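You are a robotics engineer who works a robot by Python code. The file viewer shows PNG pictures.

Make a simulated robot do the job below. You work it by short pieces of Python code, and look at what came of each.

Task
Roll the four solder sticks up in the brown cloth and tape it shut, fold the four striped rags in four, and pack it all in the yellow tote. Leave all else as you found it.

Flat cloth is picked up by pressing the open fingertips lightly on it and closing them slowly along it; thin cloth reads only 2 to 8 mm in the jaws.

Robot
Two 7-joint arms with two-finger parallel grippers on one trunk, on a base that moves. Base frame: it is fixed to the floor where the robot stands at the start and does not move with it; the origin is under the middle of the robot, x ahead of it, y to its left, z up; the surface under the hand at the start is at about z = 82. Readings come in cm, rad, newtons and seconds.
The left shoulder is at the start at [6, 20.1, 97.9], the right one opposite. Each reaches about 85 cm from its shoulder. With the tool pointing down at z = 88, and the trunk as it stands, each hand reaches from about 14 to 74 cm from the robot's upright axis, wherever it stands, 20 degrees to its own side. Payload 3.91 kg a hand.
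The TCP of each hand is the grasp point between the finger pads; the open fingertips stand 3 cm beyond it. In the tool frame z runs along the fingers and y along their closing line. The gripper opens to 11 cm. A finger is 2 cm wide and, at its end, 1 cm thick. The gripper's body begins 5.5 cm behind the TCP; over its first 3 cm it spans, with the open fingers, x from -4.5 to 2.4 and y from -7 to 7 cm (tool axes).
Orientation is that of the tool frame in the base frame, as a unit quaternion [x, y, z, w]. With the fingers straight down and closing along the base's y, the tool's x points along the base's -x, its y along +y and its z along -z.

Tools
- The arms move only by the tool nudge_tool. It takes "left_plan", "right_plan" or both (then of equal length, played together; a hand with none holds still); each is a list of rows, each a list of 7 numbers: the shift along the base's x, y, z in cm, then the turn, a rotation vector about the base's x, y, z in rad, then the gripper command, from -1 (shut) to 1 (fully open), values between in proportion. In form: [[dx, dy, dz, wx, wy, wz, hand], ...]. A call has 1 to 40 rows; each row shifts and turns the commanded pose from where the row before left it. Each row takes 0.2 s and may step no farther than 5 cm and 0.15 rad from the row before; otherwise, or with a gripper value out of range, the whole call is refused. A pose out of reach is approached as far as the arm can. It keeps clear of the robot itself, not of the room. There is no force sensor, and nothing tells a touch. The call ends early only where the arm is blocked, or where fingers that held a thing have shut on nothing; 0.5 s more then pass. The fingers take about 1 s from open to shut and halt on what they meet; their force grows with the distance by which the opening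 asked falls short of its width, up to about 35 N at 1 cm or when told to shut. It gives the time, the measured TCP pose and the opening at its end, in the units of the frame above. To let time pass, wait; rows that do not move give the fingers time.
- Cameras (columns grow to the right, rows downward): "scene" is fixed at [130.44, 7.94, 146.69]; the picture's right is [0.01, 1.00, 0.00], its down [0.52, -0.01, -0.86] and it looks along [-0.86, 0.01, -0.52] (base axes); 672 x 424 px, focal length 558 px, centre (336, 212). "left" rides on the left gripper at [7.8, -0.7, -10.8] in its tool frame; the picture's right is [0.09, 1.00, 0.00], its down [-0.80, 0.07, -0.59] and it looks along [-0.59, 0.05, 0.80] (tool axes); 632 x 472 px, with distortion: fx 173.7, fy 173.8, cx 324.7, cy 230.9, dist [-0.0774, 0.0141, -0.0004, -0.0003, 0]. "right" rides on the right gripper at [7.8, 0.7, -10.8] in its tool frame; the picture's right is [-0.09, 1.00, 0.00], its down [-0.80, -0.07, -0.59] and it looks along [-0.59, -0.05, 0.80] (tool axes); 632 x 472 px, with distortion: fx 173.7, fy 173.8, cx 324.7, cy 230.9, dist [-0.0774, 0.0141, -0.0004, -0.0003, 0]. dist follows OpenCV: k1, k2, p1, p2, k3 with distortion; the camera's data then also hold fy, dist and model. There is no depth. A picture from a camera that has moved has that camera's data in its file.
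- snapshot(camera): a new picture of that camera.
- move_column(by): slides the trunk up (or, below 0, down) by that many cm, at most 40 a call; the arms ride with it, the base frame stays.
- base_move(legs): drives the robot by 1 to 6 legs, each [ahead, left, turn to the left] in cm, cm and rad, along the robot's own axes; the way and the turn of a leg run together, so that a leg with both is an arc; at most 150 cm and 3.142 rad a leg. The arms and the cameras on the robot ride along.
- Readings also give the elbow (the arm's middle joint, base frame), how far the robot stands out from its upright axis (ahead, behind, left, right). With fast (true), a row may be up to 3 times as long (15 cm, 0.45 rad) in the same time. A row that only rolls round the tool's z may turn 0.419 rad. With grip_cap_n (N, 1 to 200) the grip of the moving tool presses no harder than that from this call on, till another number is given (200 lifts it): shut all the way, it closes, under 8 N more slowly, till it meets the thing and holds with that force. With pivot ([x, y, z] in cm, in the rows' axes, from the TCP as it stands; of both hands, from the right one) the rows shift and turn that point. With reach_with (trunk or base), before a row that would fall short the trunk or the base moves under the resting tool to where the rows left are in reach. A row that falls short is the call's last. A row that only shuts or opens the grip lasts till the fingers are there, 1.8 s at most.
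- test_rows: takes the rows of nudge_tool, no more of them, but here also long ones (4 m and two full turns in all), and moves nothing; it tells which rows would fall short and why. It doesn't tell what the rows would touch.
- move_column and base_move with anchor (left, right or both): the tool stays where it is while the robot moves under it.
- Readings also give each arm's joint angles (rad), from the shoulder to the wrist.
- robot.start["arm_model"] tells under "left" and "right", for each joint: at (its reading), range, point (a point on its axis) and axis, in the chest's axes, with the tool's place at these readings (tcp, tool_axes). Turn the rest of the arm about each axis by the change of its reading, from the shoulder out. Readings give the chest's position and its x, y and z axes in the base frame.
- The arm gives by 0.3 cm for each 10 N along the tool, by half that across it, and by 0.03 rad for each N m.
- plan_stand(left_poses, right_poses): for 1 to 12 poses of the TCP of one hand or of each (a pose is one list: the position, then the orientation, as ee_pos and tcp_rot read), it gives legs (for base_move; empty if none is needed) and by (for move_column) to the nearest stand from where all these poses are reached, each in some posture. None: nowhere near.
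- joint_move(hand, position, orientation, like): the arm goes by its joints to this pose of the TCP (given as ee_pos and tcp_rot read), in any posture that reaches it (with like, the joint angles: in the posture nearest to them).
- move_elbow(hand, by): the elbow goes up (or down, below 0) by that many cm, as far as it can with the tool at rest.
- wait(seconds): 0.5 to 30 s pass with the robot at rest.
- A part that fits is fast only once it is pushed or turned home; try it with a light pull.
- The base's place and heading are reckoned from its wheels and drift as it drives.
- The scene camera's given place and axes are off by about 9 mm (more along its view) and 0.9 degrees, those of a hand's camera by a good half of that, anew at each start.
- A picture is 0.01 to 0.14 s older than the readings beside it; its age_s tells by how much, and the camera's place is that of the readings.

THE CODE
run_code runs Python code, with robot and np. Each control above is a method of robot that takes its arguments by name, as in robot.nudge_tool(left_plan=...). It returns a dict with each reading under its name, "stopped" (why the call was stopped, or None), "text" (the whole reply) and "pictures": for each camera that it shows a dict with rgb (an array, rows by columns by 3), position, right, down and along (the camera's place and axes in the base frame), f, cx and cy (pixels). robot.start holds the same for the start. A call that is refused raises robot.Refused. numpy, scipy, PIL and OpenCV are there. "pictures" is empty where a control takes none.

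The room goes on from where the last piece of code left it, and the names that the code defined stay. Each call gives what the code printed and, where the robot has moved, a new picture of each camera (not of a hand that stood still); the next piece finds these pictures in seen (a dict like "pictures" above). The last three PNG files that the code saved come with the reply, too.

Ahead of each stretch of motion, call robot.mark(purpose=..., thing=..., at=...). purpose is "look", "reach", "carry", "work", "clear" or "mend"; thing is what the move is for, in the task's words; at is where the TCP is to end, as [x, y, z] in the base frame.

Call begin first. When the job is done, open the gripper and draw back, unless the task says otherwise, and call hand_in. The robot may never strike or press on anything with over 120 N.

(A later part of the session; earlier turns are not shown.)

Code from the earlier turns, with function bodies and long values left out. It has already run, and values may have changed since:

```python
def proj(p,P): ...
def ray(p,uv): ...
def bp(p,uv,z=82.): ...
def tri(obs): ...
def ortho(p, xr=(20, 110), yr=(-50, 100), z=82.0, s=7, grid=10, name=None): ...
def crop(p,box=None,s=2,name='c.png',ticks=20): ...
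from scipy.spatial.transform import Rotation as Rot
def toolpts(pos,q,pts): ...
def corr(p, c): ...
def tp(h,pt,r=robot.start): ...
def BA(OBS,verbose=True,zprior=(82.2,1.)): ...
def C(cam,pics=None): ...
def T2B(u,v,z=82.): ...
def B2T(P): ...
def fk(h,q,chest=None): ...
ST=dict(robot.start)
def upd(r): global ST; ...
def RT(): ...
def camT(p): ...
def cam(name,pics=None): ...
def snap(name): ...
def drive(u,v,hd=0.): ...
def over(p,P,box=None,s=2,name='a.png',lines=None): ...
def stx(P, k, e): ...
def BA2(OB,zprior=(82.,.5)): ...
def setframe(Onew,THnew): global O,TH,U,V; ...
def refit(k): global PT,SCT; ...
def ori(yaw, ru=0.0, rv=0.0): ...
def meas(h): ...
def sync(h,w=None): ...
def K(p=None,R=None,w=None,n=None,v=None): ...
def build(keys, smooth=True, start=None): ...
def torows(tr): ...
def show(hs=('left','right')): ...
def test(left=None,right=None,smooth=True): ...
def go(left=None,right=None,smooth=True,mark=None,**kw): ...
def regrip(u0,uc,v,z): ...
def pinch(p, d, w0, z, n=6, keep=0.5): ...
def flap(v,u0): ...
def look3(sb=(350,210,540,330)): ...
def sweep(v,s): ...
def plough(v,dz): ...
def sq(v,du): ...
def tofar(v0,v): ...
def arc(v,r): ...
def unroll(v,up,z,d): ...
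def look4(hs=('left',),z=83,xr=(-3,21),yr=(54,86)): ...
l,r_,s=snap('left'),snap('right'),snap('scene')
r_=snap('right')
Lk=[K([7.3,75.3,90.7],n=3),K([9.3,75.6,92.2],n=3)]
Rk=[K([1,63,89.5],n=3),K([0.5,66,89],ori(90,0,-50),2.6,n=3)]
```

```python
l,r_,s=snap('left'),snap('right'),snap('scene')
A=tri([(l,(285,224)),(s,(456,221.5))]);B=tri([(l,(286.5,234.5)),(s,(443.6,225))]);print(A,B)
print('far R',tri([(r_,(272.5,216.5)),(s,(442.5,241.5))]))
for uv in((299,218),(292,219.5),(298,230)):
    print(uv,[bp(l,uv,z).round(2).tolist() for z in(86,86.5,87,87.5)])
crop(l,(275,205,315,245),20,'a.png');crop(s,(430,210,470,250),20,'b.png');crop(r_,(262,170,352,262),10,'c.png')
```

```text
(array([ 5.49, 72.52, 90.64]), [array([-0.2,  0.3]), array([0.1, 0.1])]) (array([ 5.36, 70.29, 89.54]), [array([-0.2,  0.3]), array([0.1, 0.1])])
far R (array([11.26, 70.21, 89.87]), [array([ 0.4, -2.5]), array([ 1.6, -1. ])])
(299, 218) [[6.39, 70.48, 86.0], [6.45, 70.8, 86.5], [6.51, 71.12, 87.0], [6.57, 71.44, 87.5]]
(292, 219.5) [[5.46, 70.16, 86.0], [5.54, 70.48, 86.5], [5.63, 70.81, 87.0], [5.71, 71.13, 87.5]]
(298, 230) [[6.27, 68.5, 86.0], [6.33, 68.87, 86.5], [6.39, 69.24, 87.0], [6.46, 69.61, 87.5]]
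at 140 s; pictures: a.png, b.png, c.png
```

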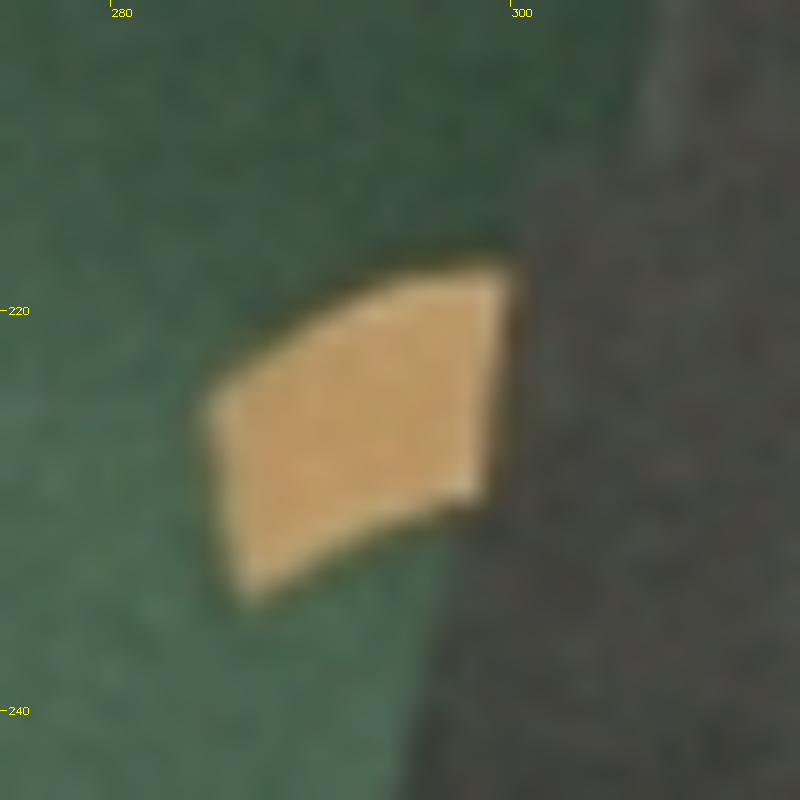

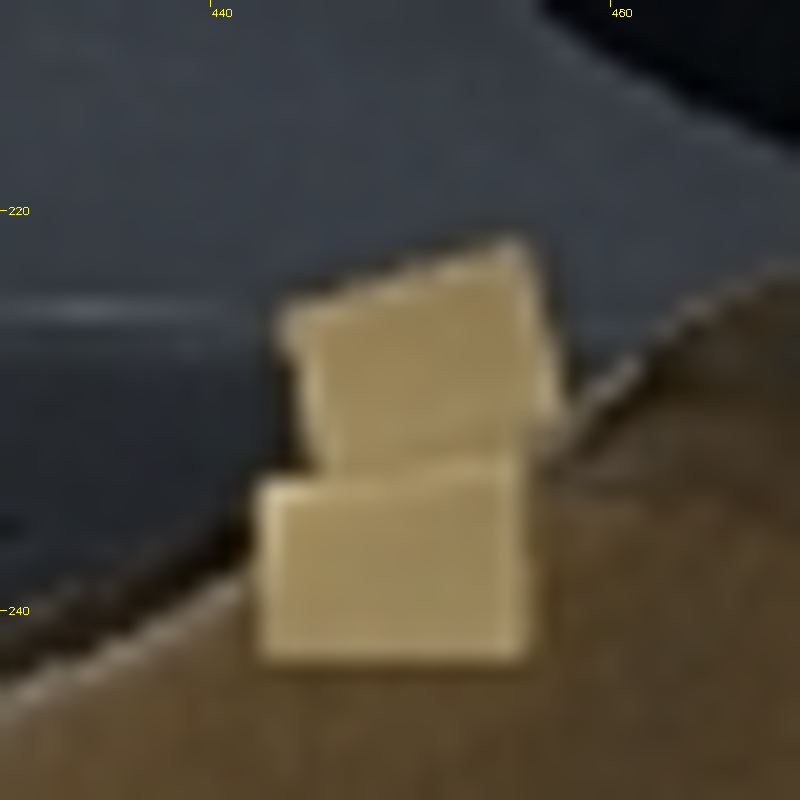

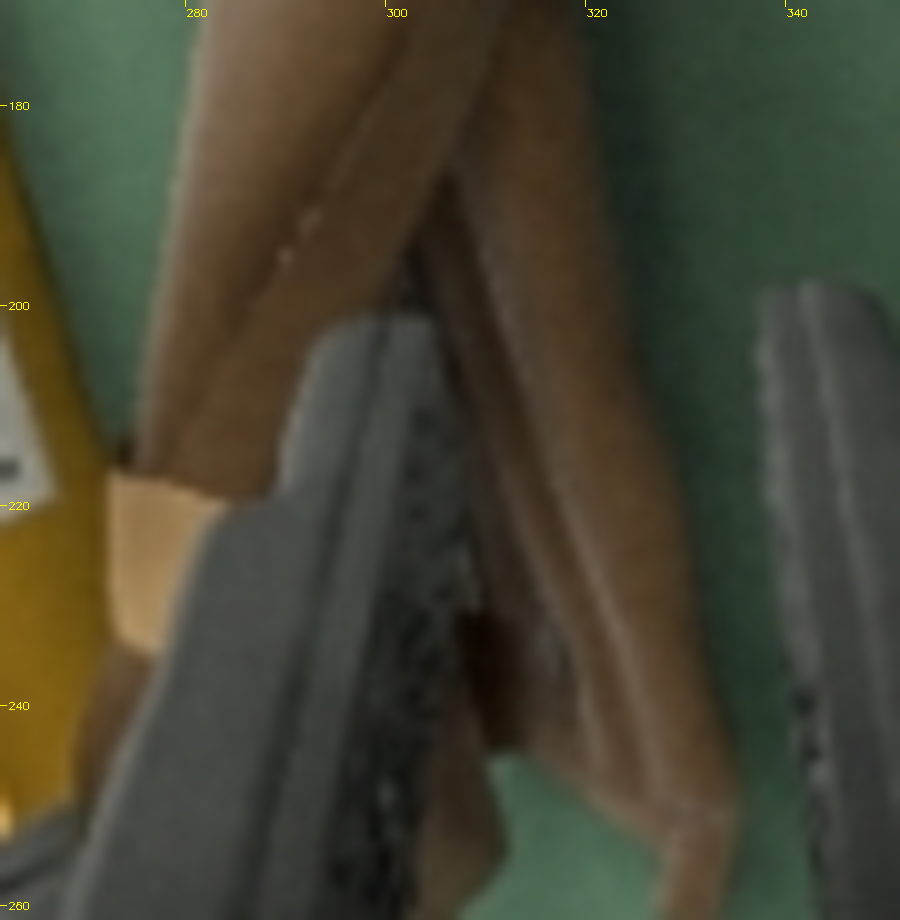

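```python
Rg=ori(90,0,-55);d=Rg[:,2]
Rg=Rot.from_rotvec(d*np.radians(15)).as_matrix()@Rg
print(Rg[:,0],Rg[:,1])
G=np.array([5.42,71.4,90.1])+1.25*d
Rk=[K(G-4.5*d+[0,-.5,0],Rg,2.6,n=4),K(G-1.6*d,n=3)]
if test(right=Rk+[K(G,n=3)]):
    go(right=Rk,mark=('reach','tape'));show(['right'])
    crop(snap('right'),(270,160,370,250),9,'a.png');crop(snap('scene'),(420,190,500,260),11,'b.png');crop(snap('left'),(250,190,340,260),10,'c.png')
```

```text
[-0.15 -0.97 -0.21] [-0.55  0.26 -0.79]
10 rows: every row is in reach
right tip [ 5.11 71.41 90.28] err [-0.02  0.01 -0.02] rot err [-0.14 -0.25  0.04] w 2.65 elbow [-14.  55. 130.] q [-1.31  0.6   0.07  2.36 -1.43  1.06  1.2 ]
at 142 s; pictures: scene, right, a.png, b.png, c.png
```

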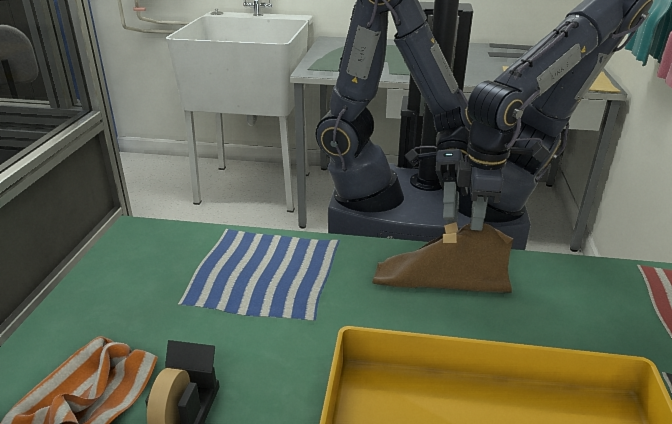

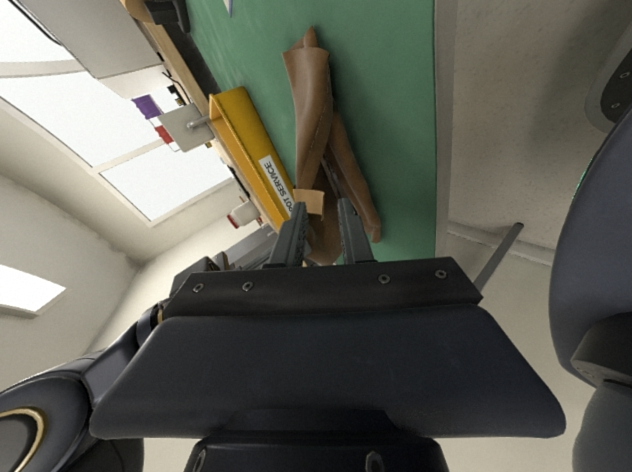

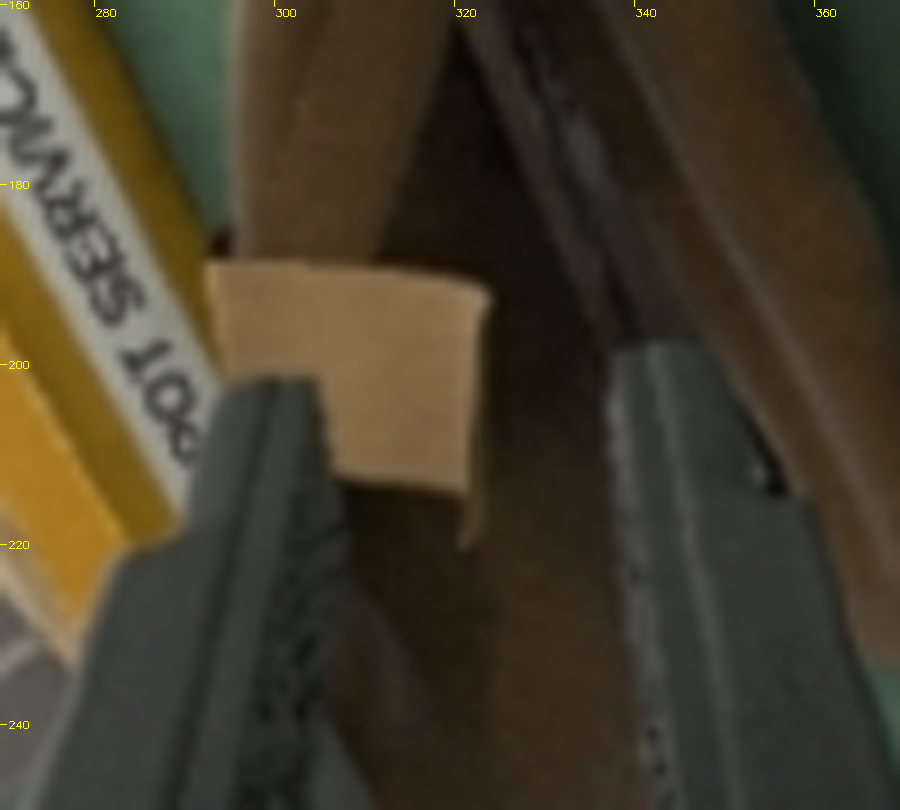

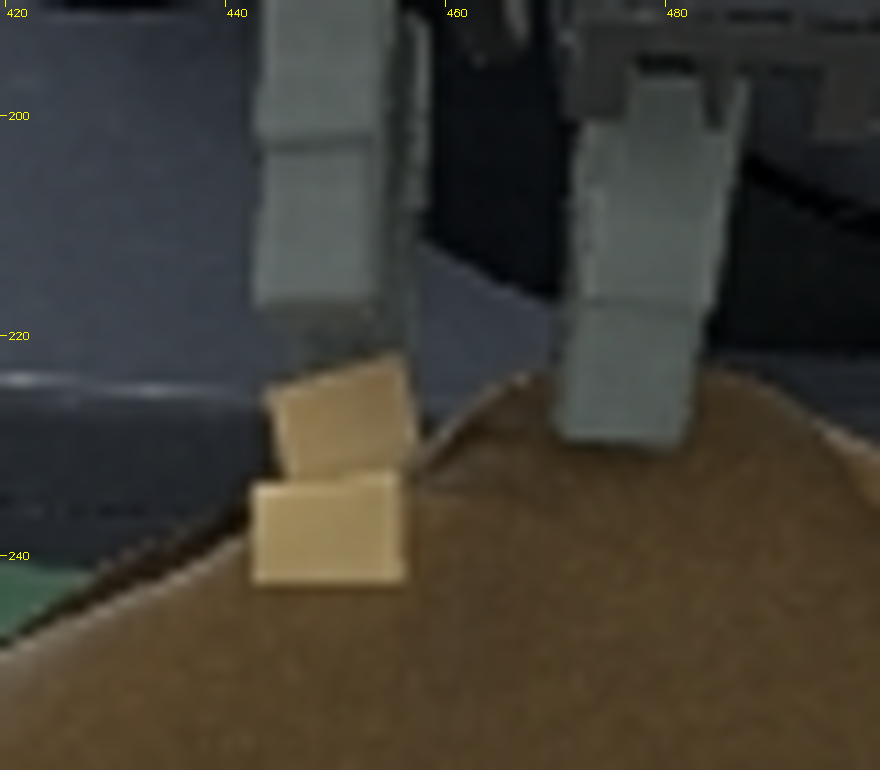

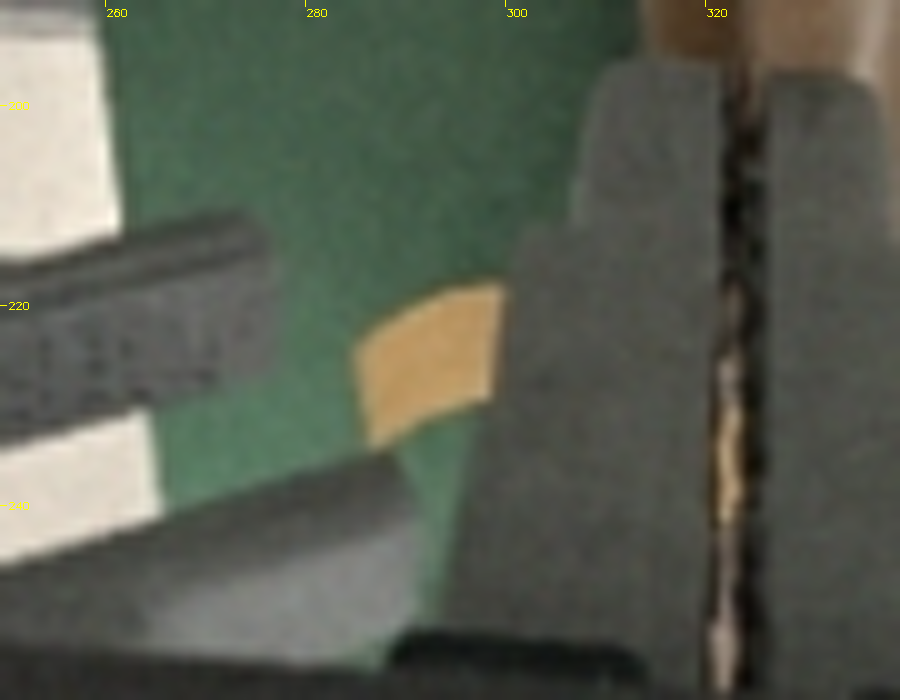

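```python
go(right=[K(G,w=1.8,n=3),K(w=0,n=1),K(n=1)],mark=('reach','tape'));print(ST['right_gripper_width'])
assert ST['right_gripper_width']>.08
go([K(w=1.8,n=1),K([10.5,76,94],n=2)],mark=('clear','brown cloth'))
Lk=[K([11.8,76,93.5],w=4,n=4),K([11.8,75.5,90],w=7,n=6)]
Rk=[K([3.8,70.9,88.3],ori(90,0,-55),n=4),K([1.6,70.4,86.2],n=6)]
if test(Lk,Rk):
    go(Lk,Rk,mark=('work','brown cloth','right'));show()
    ortho(snap('scene'),(-3,21),(54,86),83,30,1,'a.png');ortho(snap('left'),(-3,21),(54,86),83,30,1,'b.png');crop(snap('right'),(220,20,400,260),4,'c.png')
```

```text
0.14
10 rows: every row is in reach
left tip [11.67 75.62 89.98] err [-0.13  0.12 -0.02] rot err [-0.16 -0.01  0.11] w 7.04 elbow [ -7.  96. 128.] q [-0.27  0.38  0.28  1.94 -0.46  1.07 -0.75]
right tip [ 1.64 70.37 86.14] err [ 0.04 -0.03 -0.06] rot err [-0.18 -0.4   0.1 ] w 0.14 elbow [-15.  60. 129.] q [-1.39  0.75  0.12  2.43 -1.45  1.09  1.2 ]
at 148 s; pictures: scene, right, left, a.png, b.png, c.png
```

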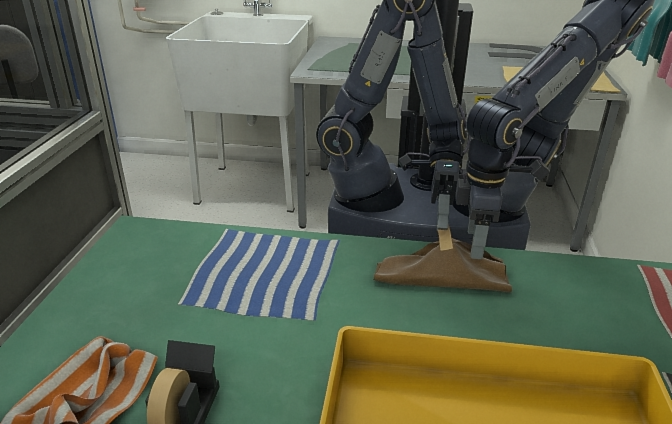

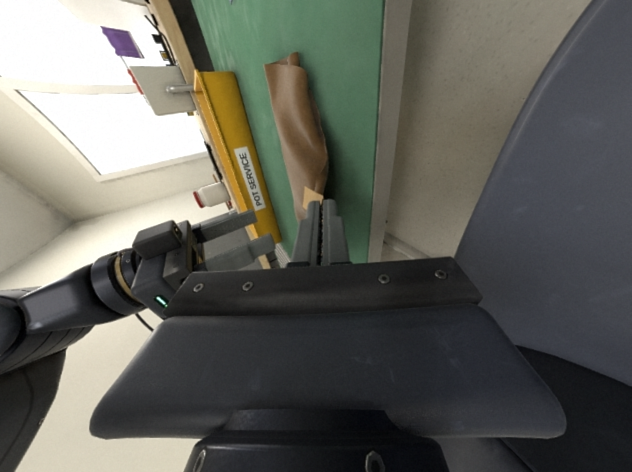

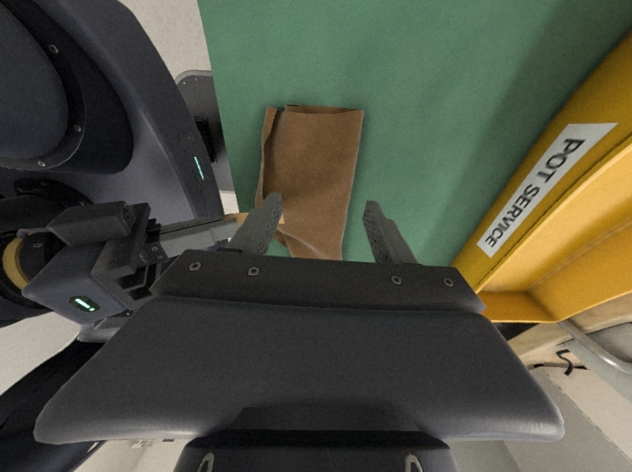

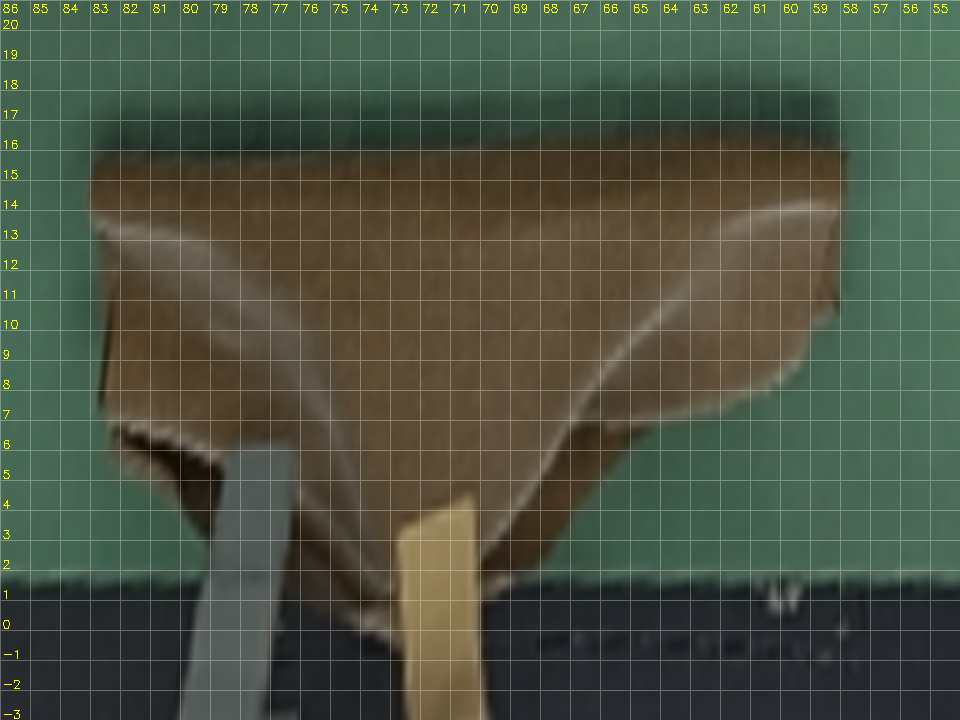

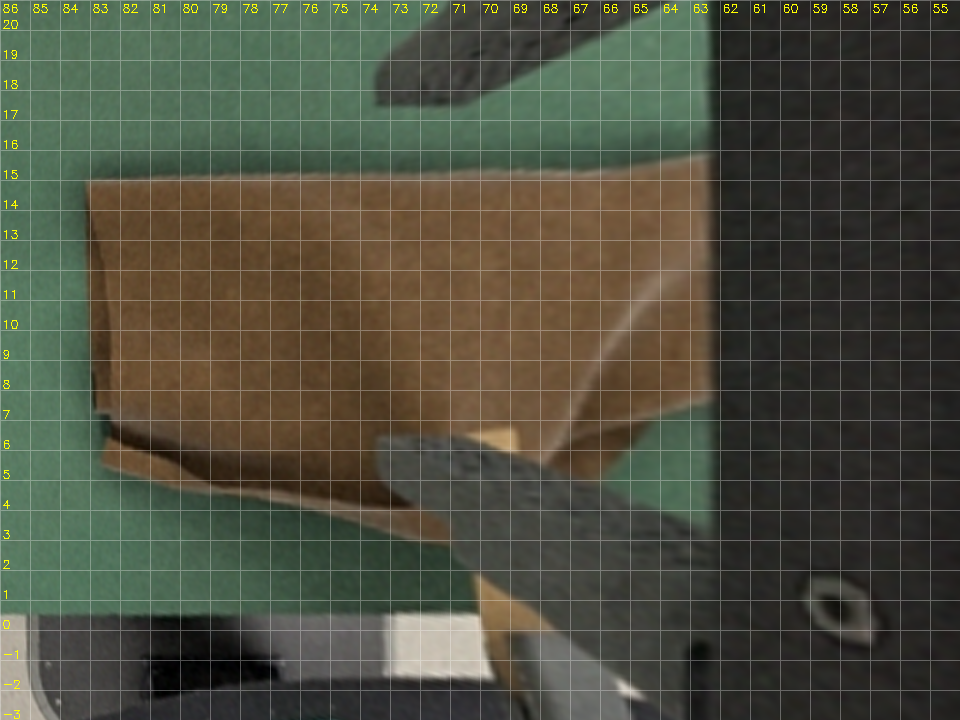

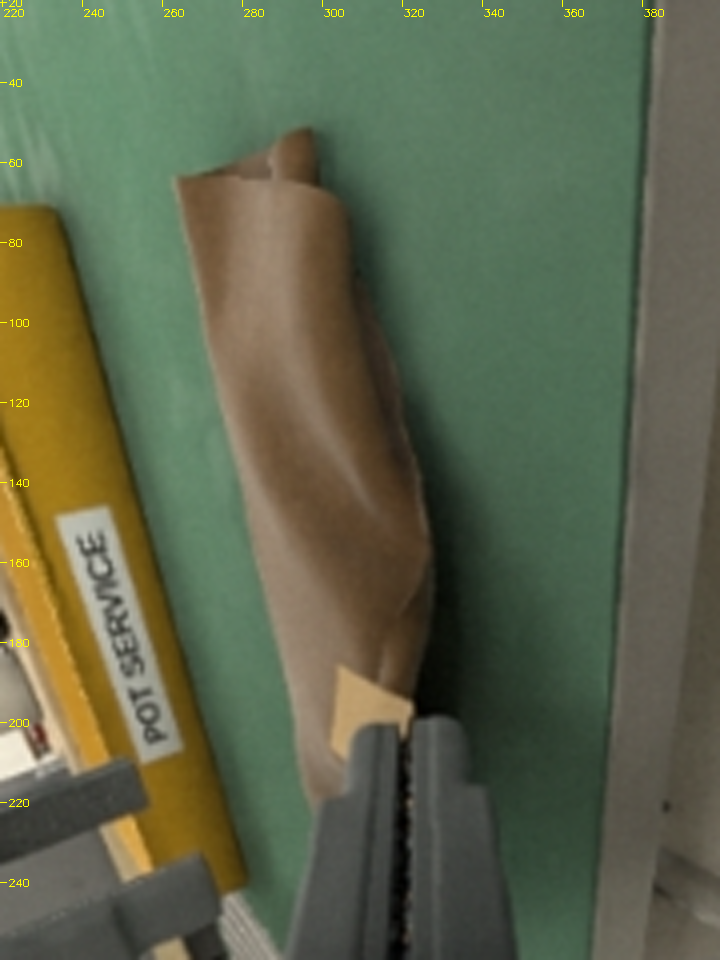

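```python
Lk=[K([13,77,92],n=4),K([13.5,77,93],n=5)]
Rk=[K([1.6,70.3,89],n=4),K([1.5,70.2,92.3],n=5)]
if test(Lk,Rk):
    go(Lk,Rk,mark=('work','brown cloth','right'));show()
    ortho(snap('scene'),(-3,21),(54,86),83,30,1,'a.png');ortho(snap('left'),(-3,21),(54,86),83,30,1,'b.png');crop(snap('right'),(240,20,420,260),4,'c.png')
```

```text
9 rows: every row is in reach
left tip [13.34 77.13 92.97] err [-0.16  0.13 -0.03] rot err [-0.07 -0.09  0.11] w 7.04 elbow [ -8.  96. 129.] q [-0.24  0.35  0.29  1.86 -0.44  1.17 -0.84]
right tip [ 1.59 70.17 92.29] err [ 0.09 -0.03 -0.01] rot err [-0.22 -0.29 -0.01] w 0.14 elbow [-16.  52. 131.] q [-1.36  0.5   0.16  2.39 -1.28  1.15  0.89]
at 150 s; pictures: scene, right, left, a.png, b.png, c.png
```

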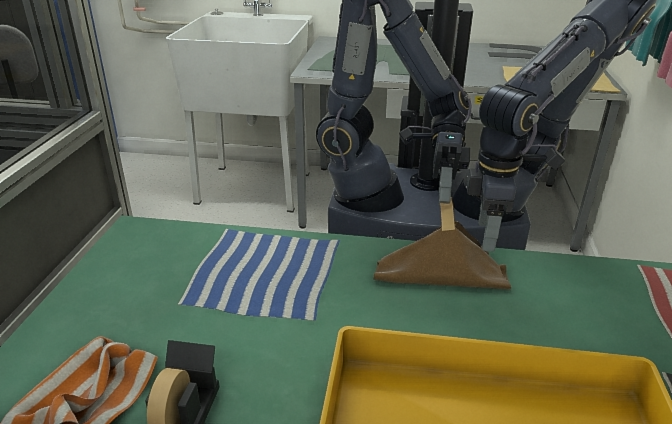

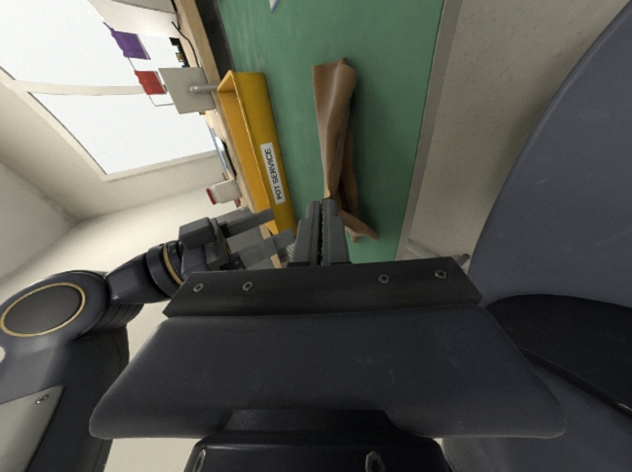

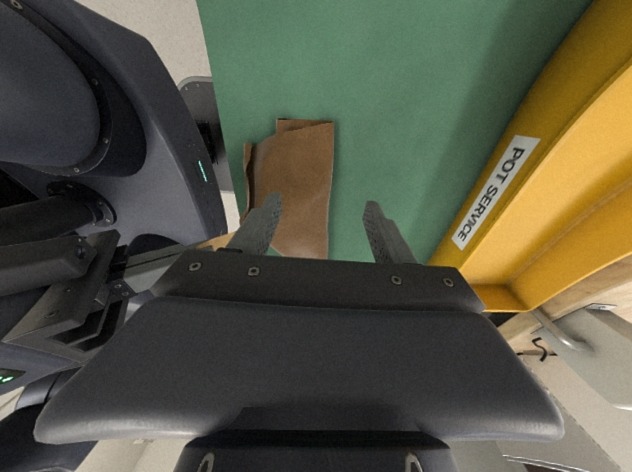

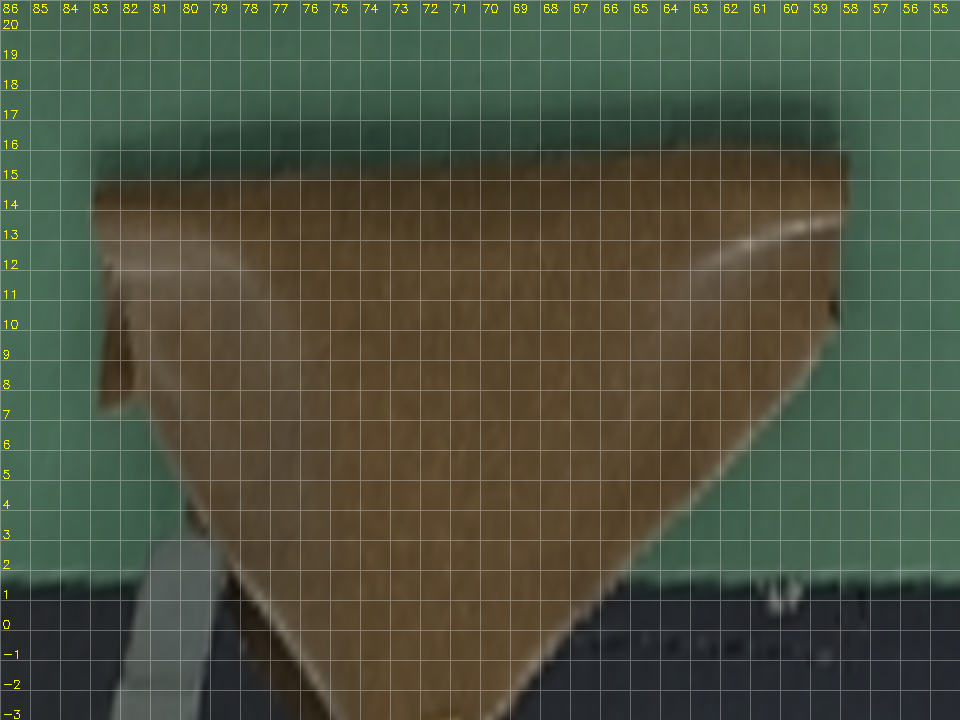

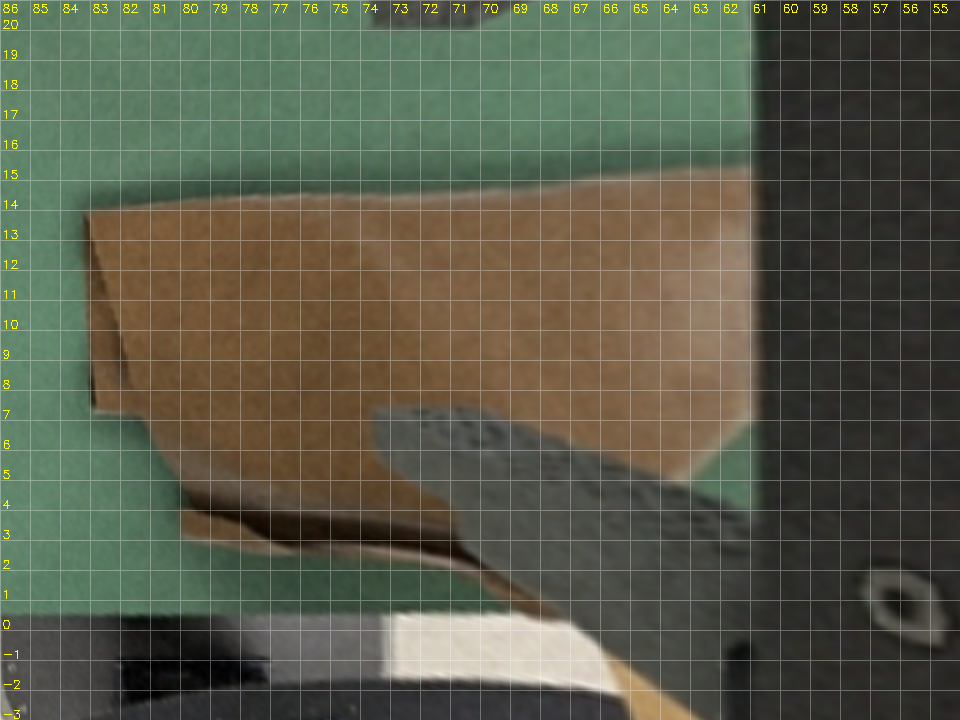

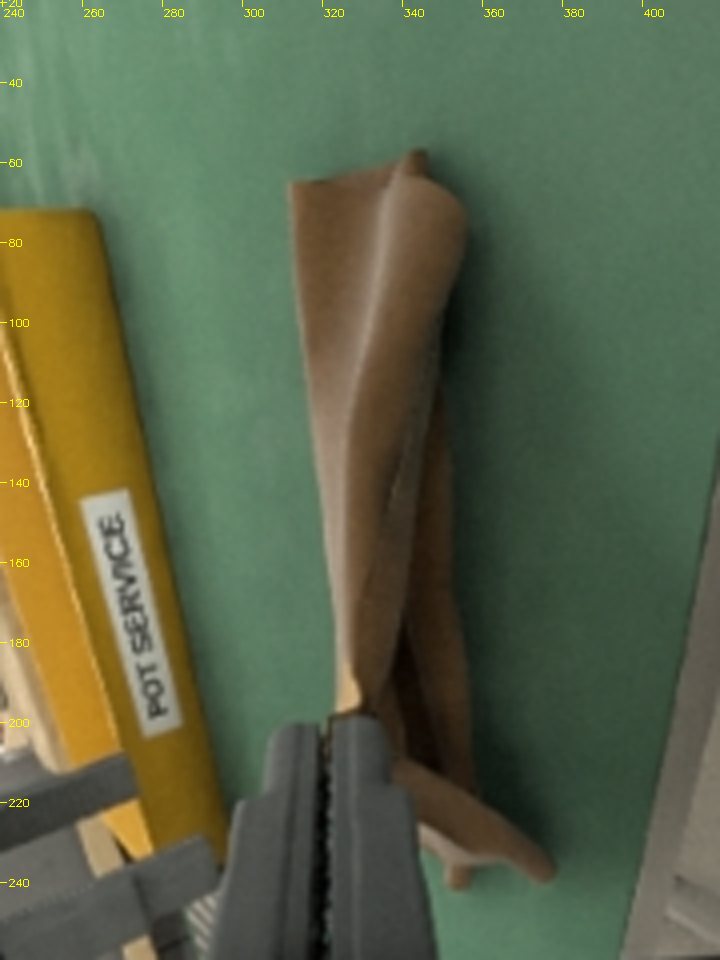

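```python
l,r_,s=snap('left'),snap('right'),snap('scene')
crop(s,(410,185,490,255),12,'a.png');crop(r_,(300,160,380,250),10,'b.png');crop(s,(365,215,525,300),6,'c.png')
p=meas('right')[0];dd=np.array([14.6,70.3,83.6])-p;dd/=np.linalg.norm(dd)
print([(t,proj(s,(p+t*dd)[None])[0].round(1).tolist()) for t in(0,2,5,5.5,6,6.5,7)])
```

```text
[(0, [444.2, 203.2]), (2, [443.9, 212.3]), (5, [443.3, 226.3]), (5.5, [443.2, 228.7]), (6, [443.1, 231.0]), (6.5, [443.1, 233.4]), (7, [443.0, 235.8])]
at 150 s; pictures: a.png, b.png, c.png
```

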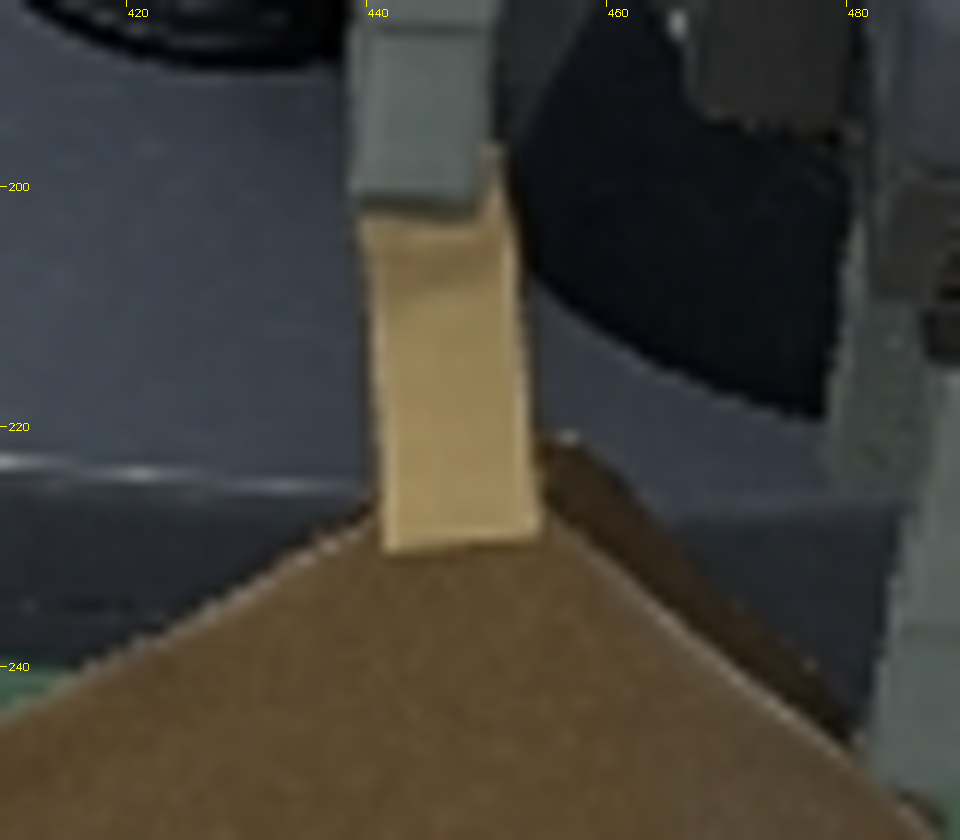

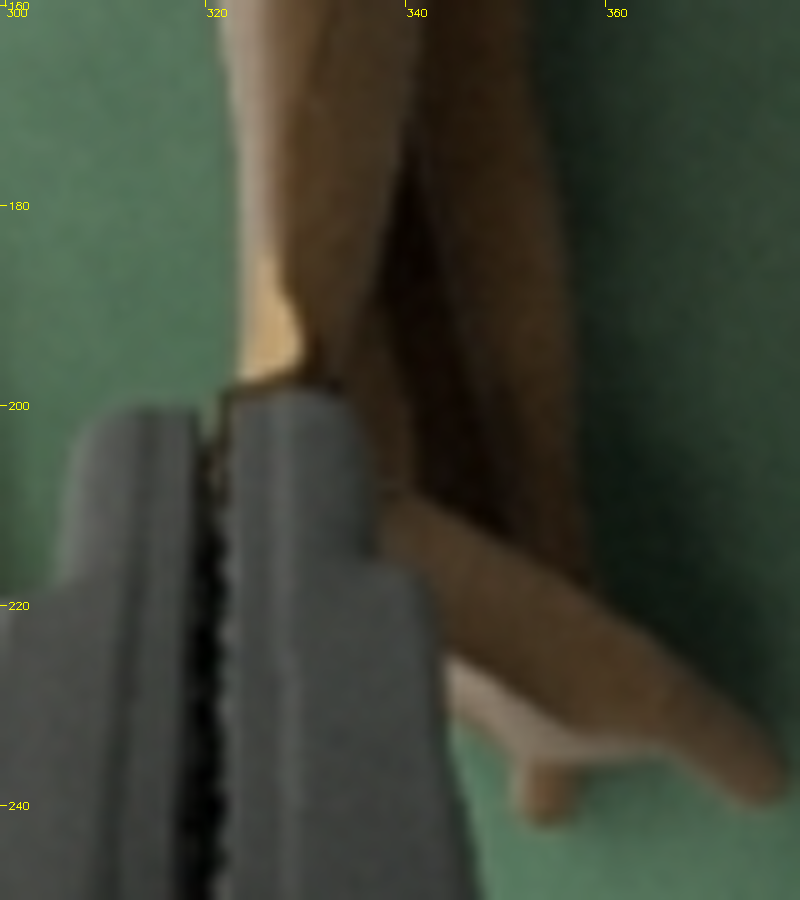

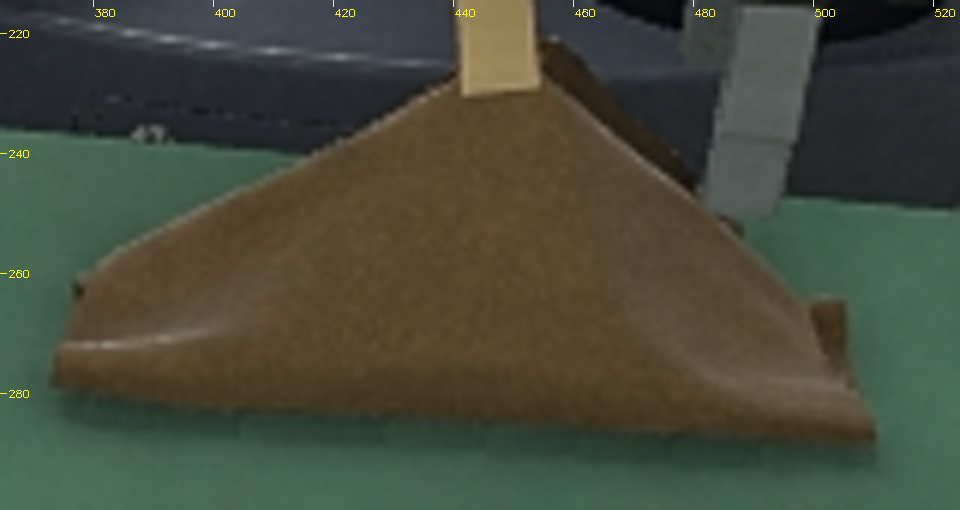

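```python
go(right=[K([0.8,70.1,96.0],n=7)],mark=('work','brown cloth','right'));show(['right'])
ortho(snap('scene'),(-3,21),(54,86),83,30,1,'a.png');ortho(snap('left'),(-3,21),(54,86),83,30,1,'b.png');crop(snap('right'),(270,40,430,260),4.5,'c.png')
```

```text
right tip [ 0.88 70.01 95.96] err [ 0.08 -0.09 -0.04] rot err [-0.16 -0.22  0.02] w 0.14 elbow [-17.  48. 132.] q [-1.37  0.38  0.2   2.35 -1.18  1.21  0.72]
at 152 s; pictures: scene, right, a.png, b.png, c.png
```

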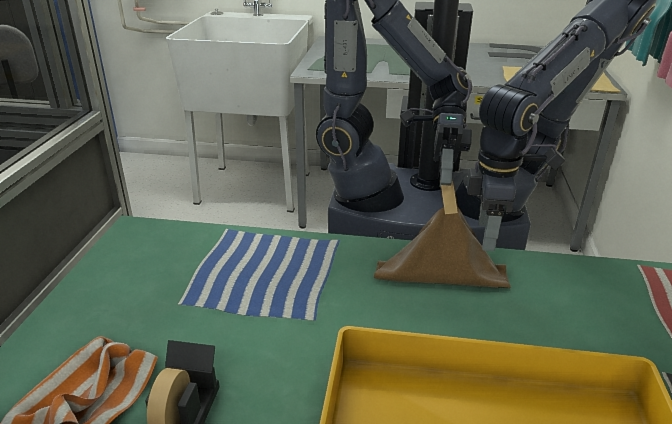

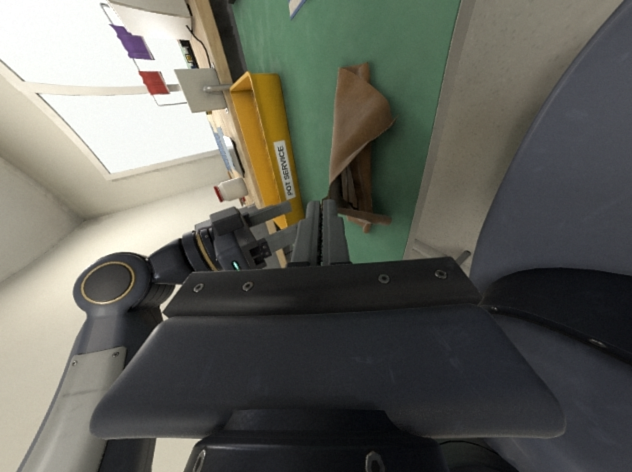

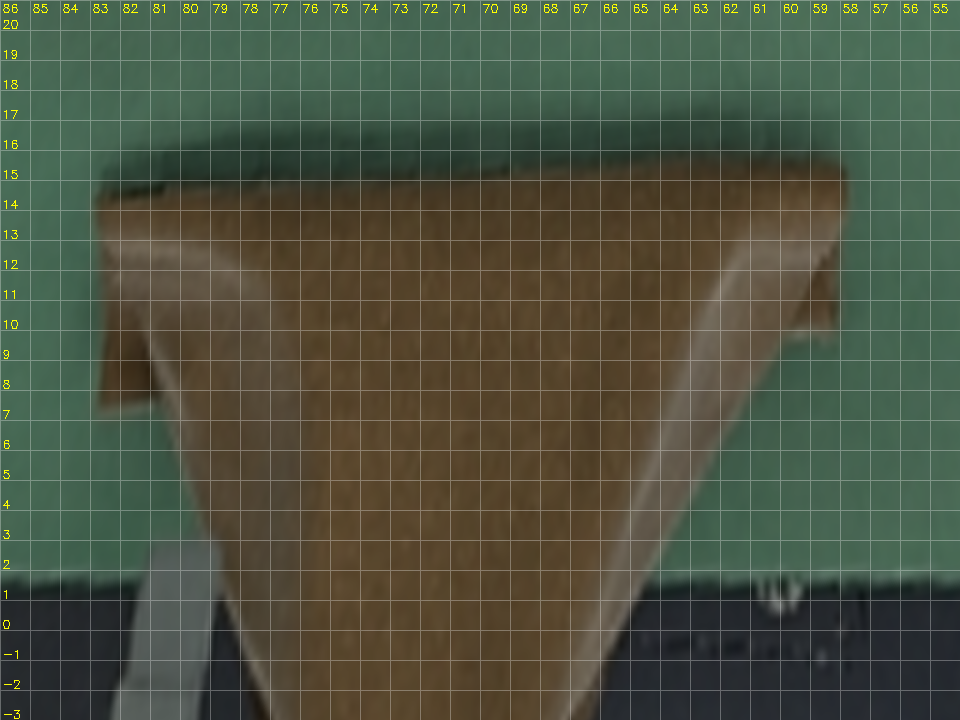

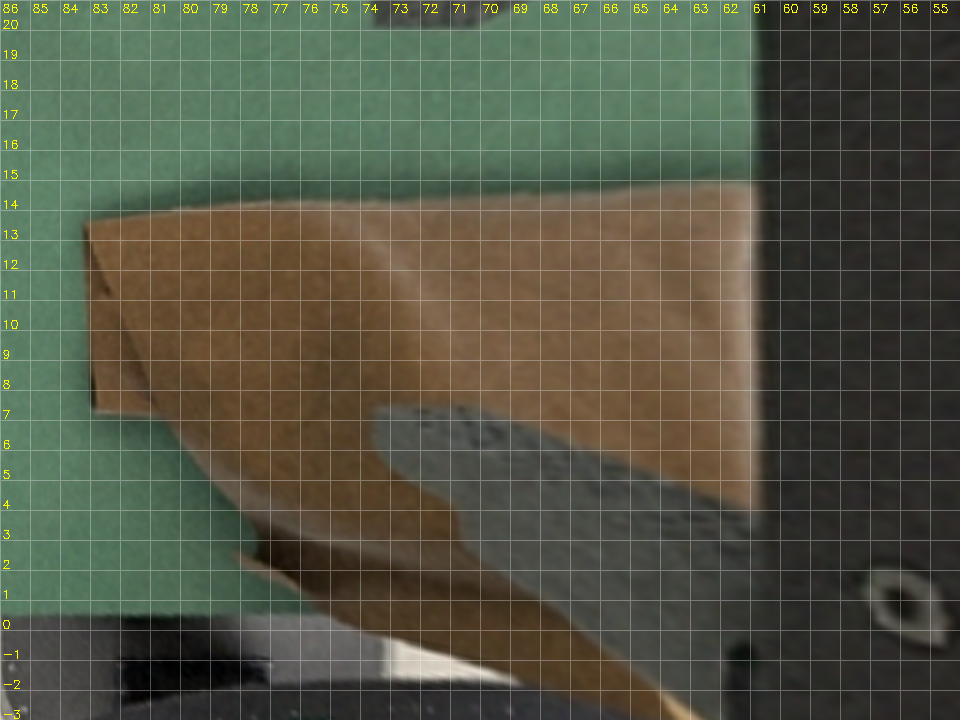

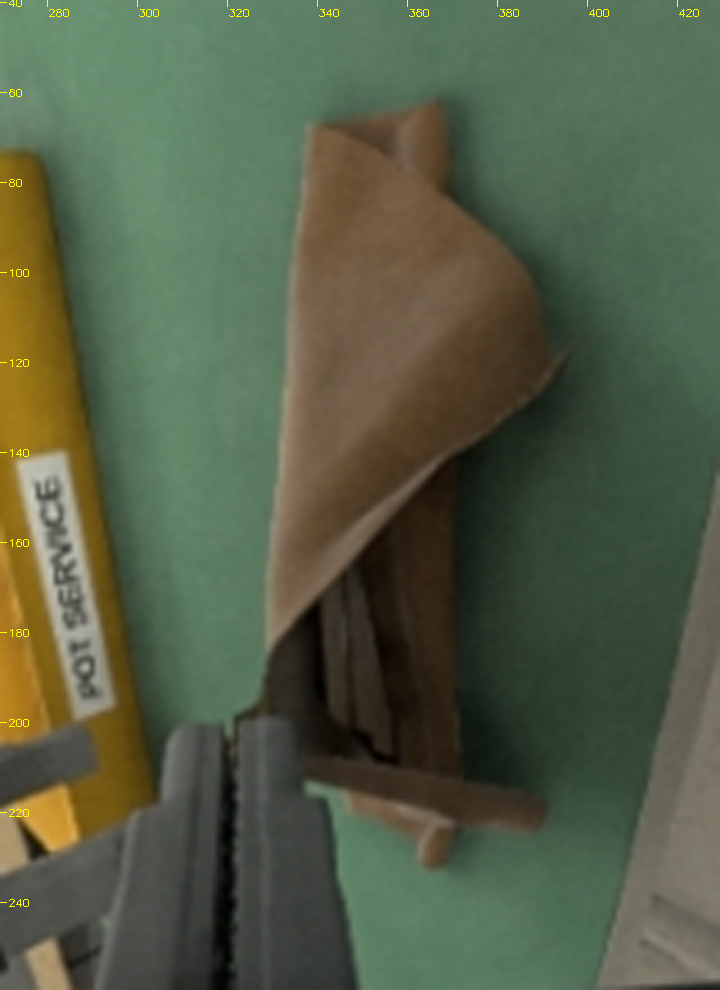

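```python
l,r_,s=snap('left'),snap('right'),snap('scene')
def bright(im,g=.55): return (255*(im/255.)**g).astype(np.uint8)
crop(bright(r_['rgb']),(315,140,400,240),10,'a.png');crop(s,(365,175,525,300),6,'b.png');crop(l,(200,100,360,265),6,'c.png')
p=meas('right')[0];dd=np.array([14.2,70.3,83.8])-p;print(np.linalg.norm(dd));dd/=np.linalg.norm(dd)
print([(t,proj(s,(p+t*dd)[None])[0].round(1).tolist()) for t in(0,2,5,5.5,6,6.5,7)])
for z in(83.1,83.5,84.2): print(z,bp(r_,[(341,195),(346,198),(347,200),(356,208),(340,175),(345,168),(349,167),(371,160),(372,210)],z)[:,:2].round(1).tolist())
```

```text
18.038512386862916
[(0, [445.4, 185.0]), (2, [444.9, 194.7]), (5, [444.3, 209.5]), (5.5, [444.2, 212.0]), (6, [444.1, 214.5]), (6.5, [444.0, 216.9]), (7, [443.9, 219.5])]
83.1 [[14.4, 77.3], [12.9, 77.4], [12.6, 77.7], [10.1, 78.4], [14.5, 73.2], [13.0, 71.7], [12.0, 71.3], [7.2, 69.4], [6.3, 77.3]]
83.5 [[13.9, 77.0], [12.4, 77.1], [12.2, 77.4], [9.7, 78.1], [14.0, 73.0], [12.5, 71.5], [11.5, 71.1], [6.8, 69.2], [6.0, 77.0]]
84.2 [[13.0, 76.4], [11.6, 76.6], [11.3, 76.9], [9.0, 77.6], [13.1, 72.6], [11.7, 71.1], [10.7, 70.8], [6.2, 69.0], [5.4, 76.4]]
at 152 s; pictures: a.png, b.png, c.png
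```

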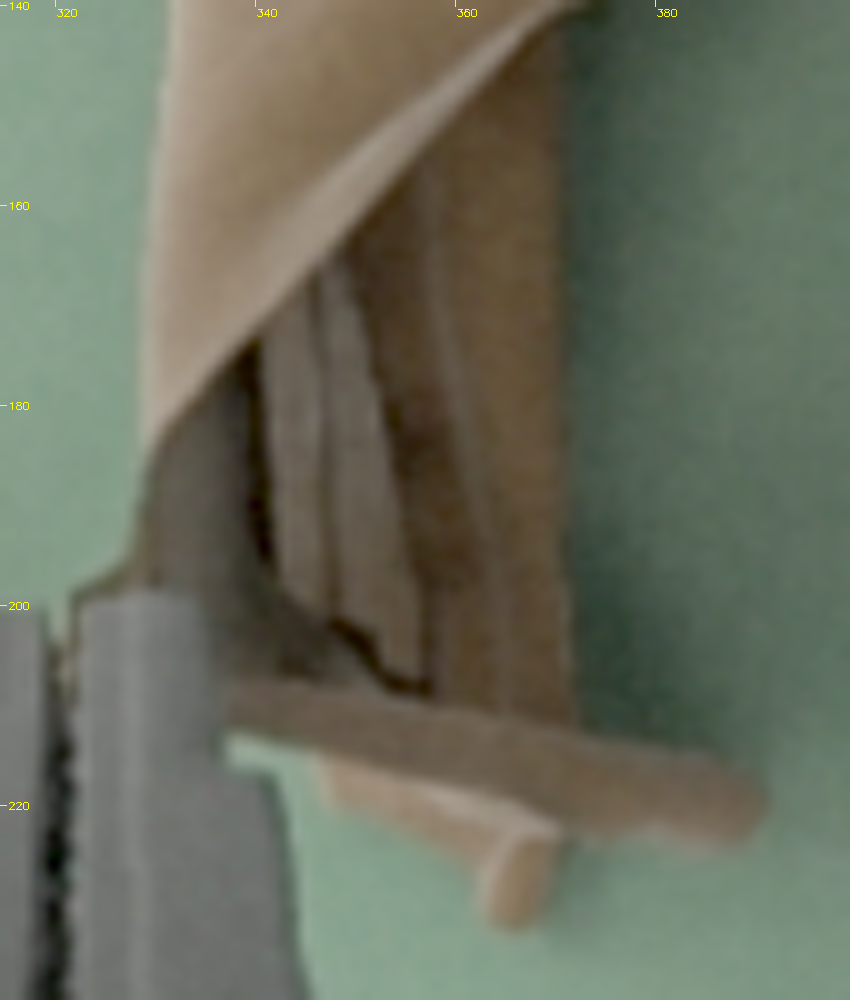

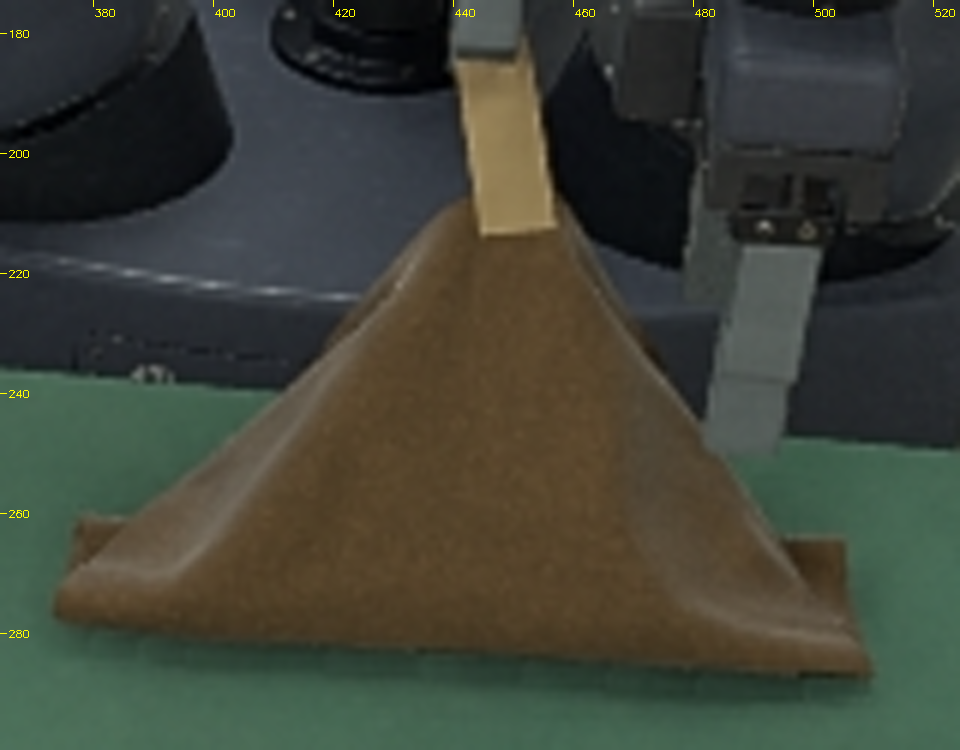

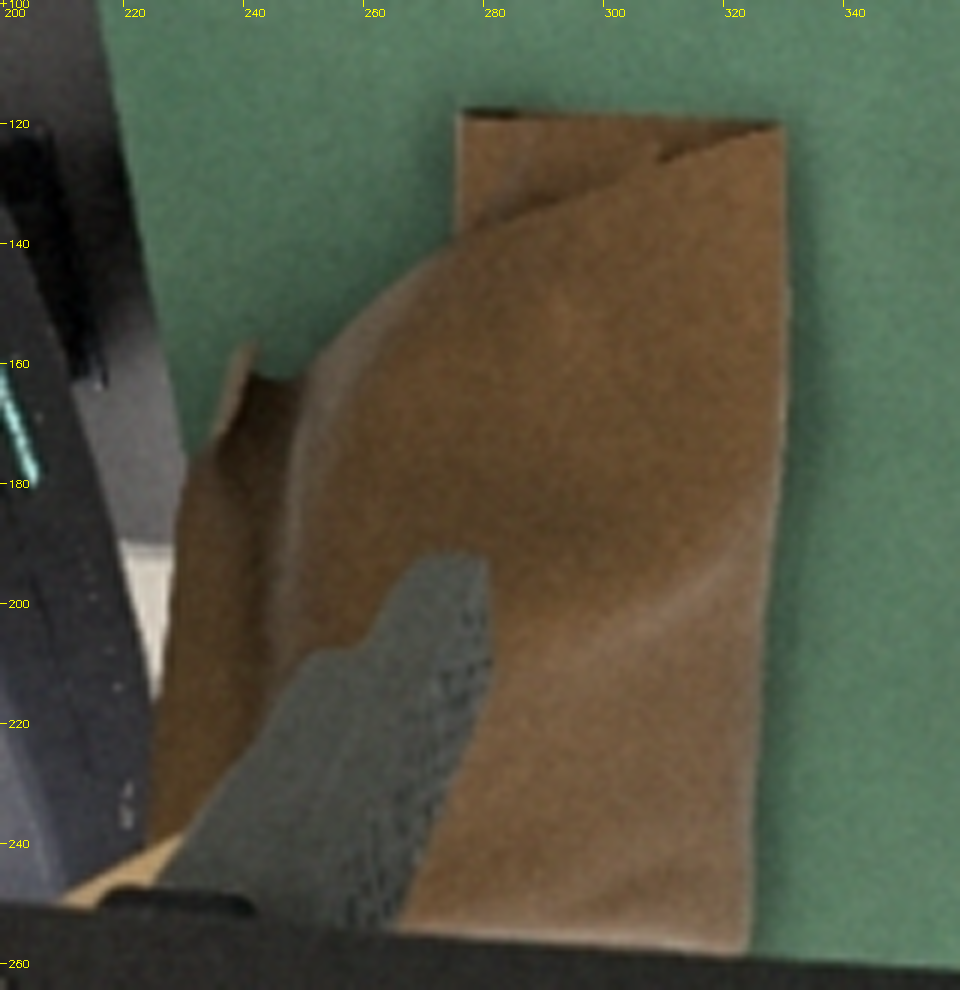

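```python
Rk=[K([1.2,70.2,90],n=4),K([1.0,70.3,85.6],n=5)]
Lk=[K([12.5,75,91.5],n=4),K([11.3,70,88],ori(-86),7.6,n=5)]
if test(Lk,Rk):
    go(Lk,Rk,mark=('reach','brown cloth roll','left'));show()
    ortho(snap('scene'),(-3,21),(54,86),83,30,1,'a.png');ortho(snap('left'),(-3,21),(54,86),83,30,1,'b.png');crop(snap('right'),(220,20,400,260),4,'c.png')
```

```text
9 rows: every row is in reach
left tip [11.15 70.09 88.02] err [-0.15  0.09  0.02] rot err [ 0.05  0.25 -0.24] w 7.51 elbow [ -4.  92. 128.] q [-0.39  0.52  0.28  1.9  -0.49  1.03 -0.54]
right tip [ 1.04 70.25 85.6 ] err [ 0.04 -0.05  0.  ] rot err [-0.08 -0.28  0.06] w 0.14 elbow [-16.  61. 129.] q [-1.42  0.77  0.12  2.43 -1.44  1.08  1.23]
at 154 s; pictures: scene, right, left, a.png, b.png, c.png
```

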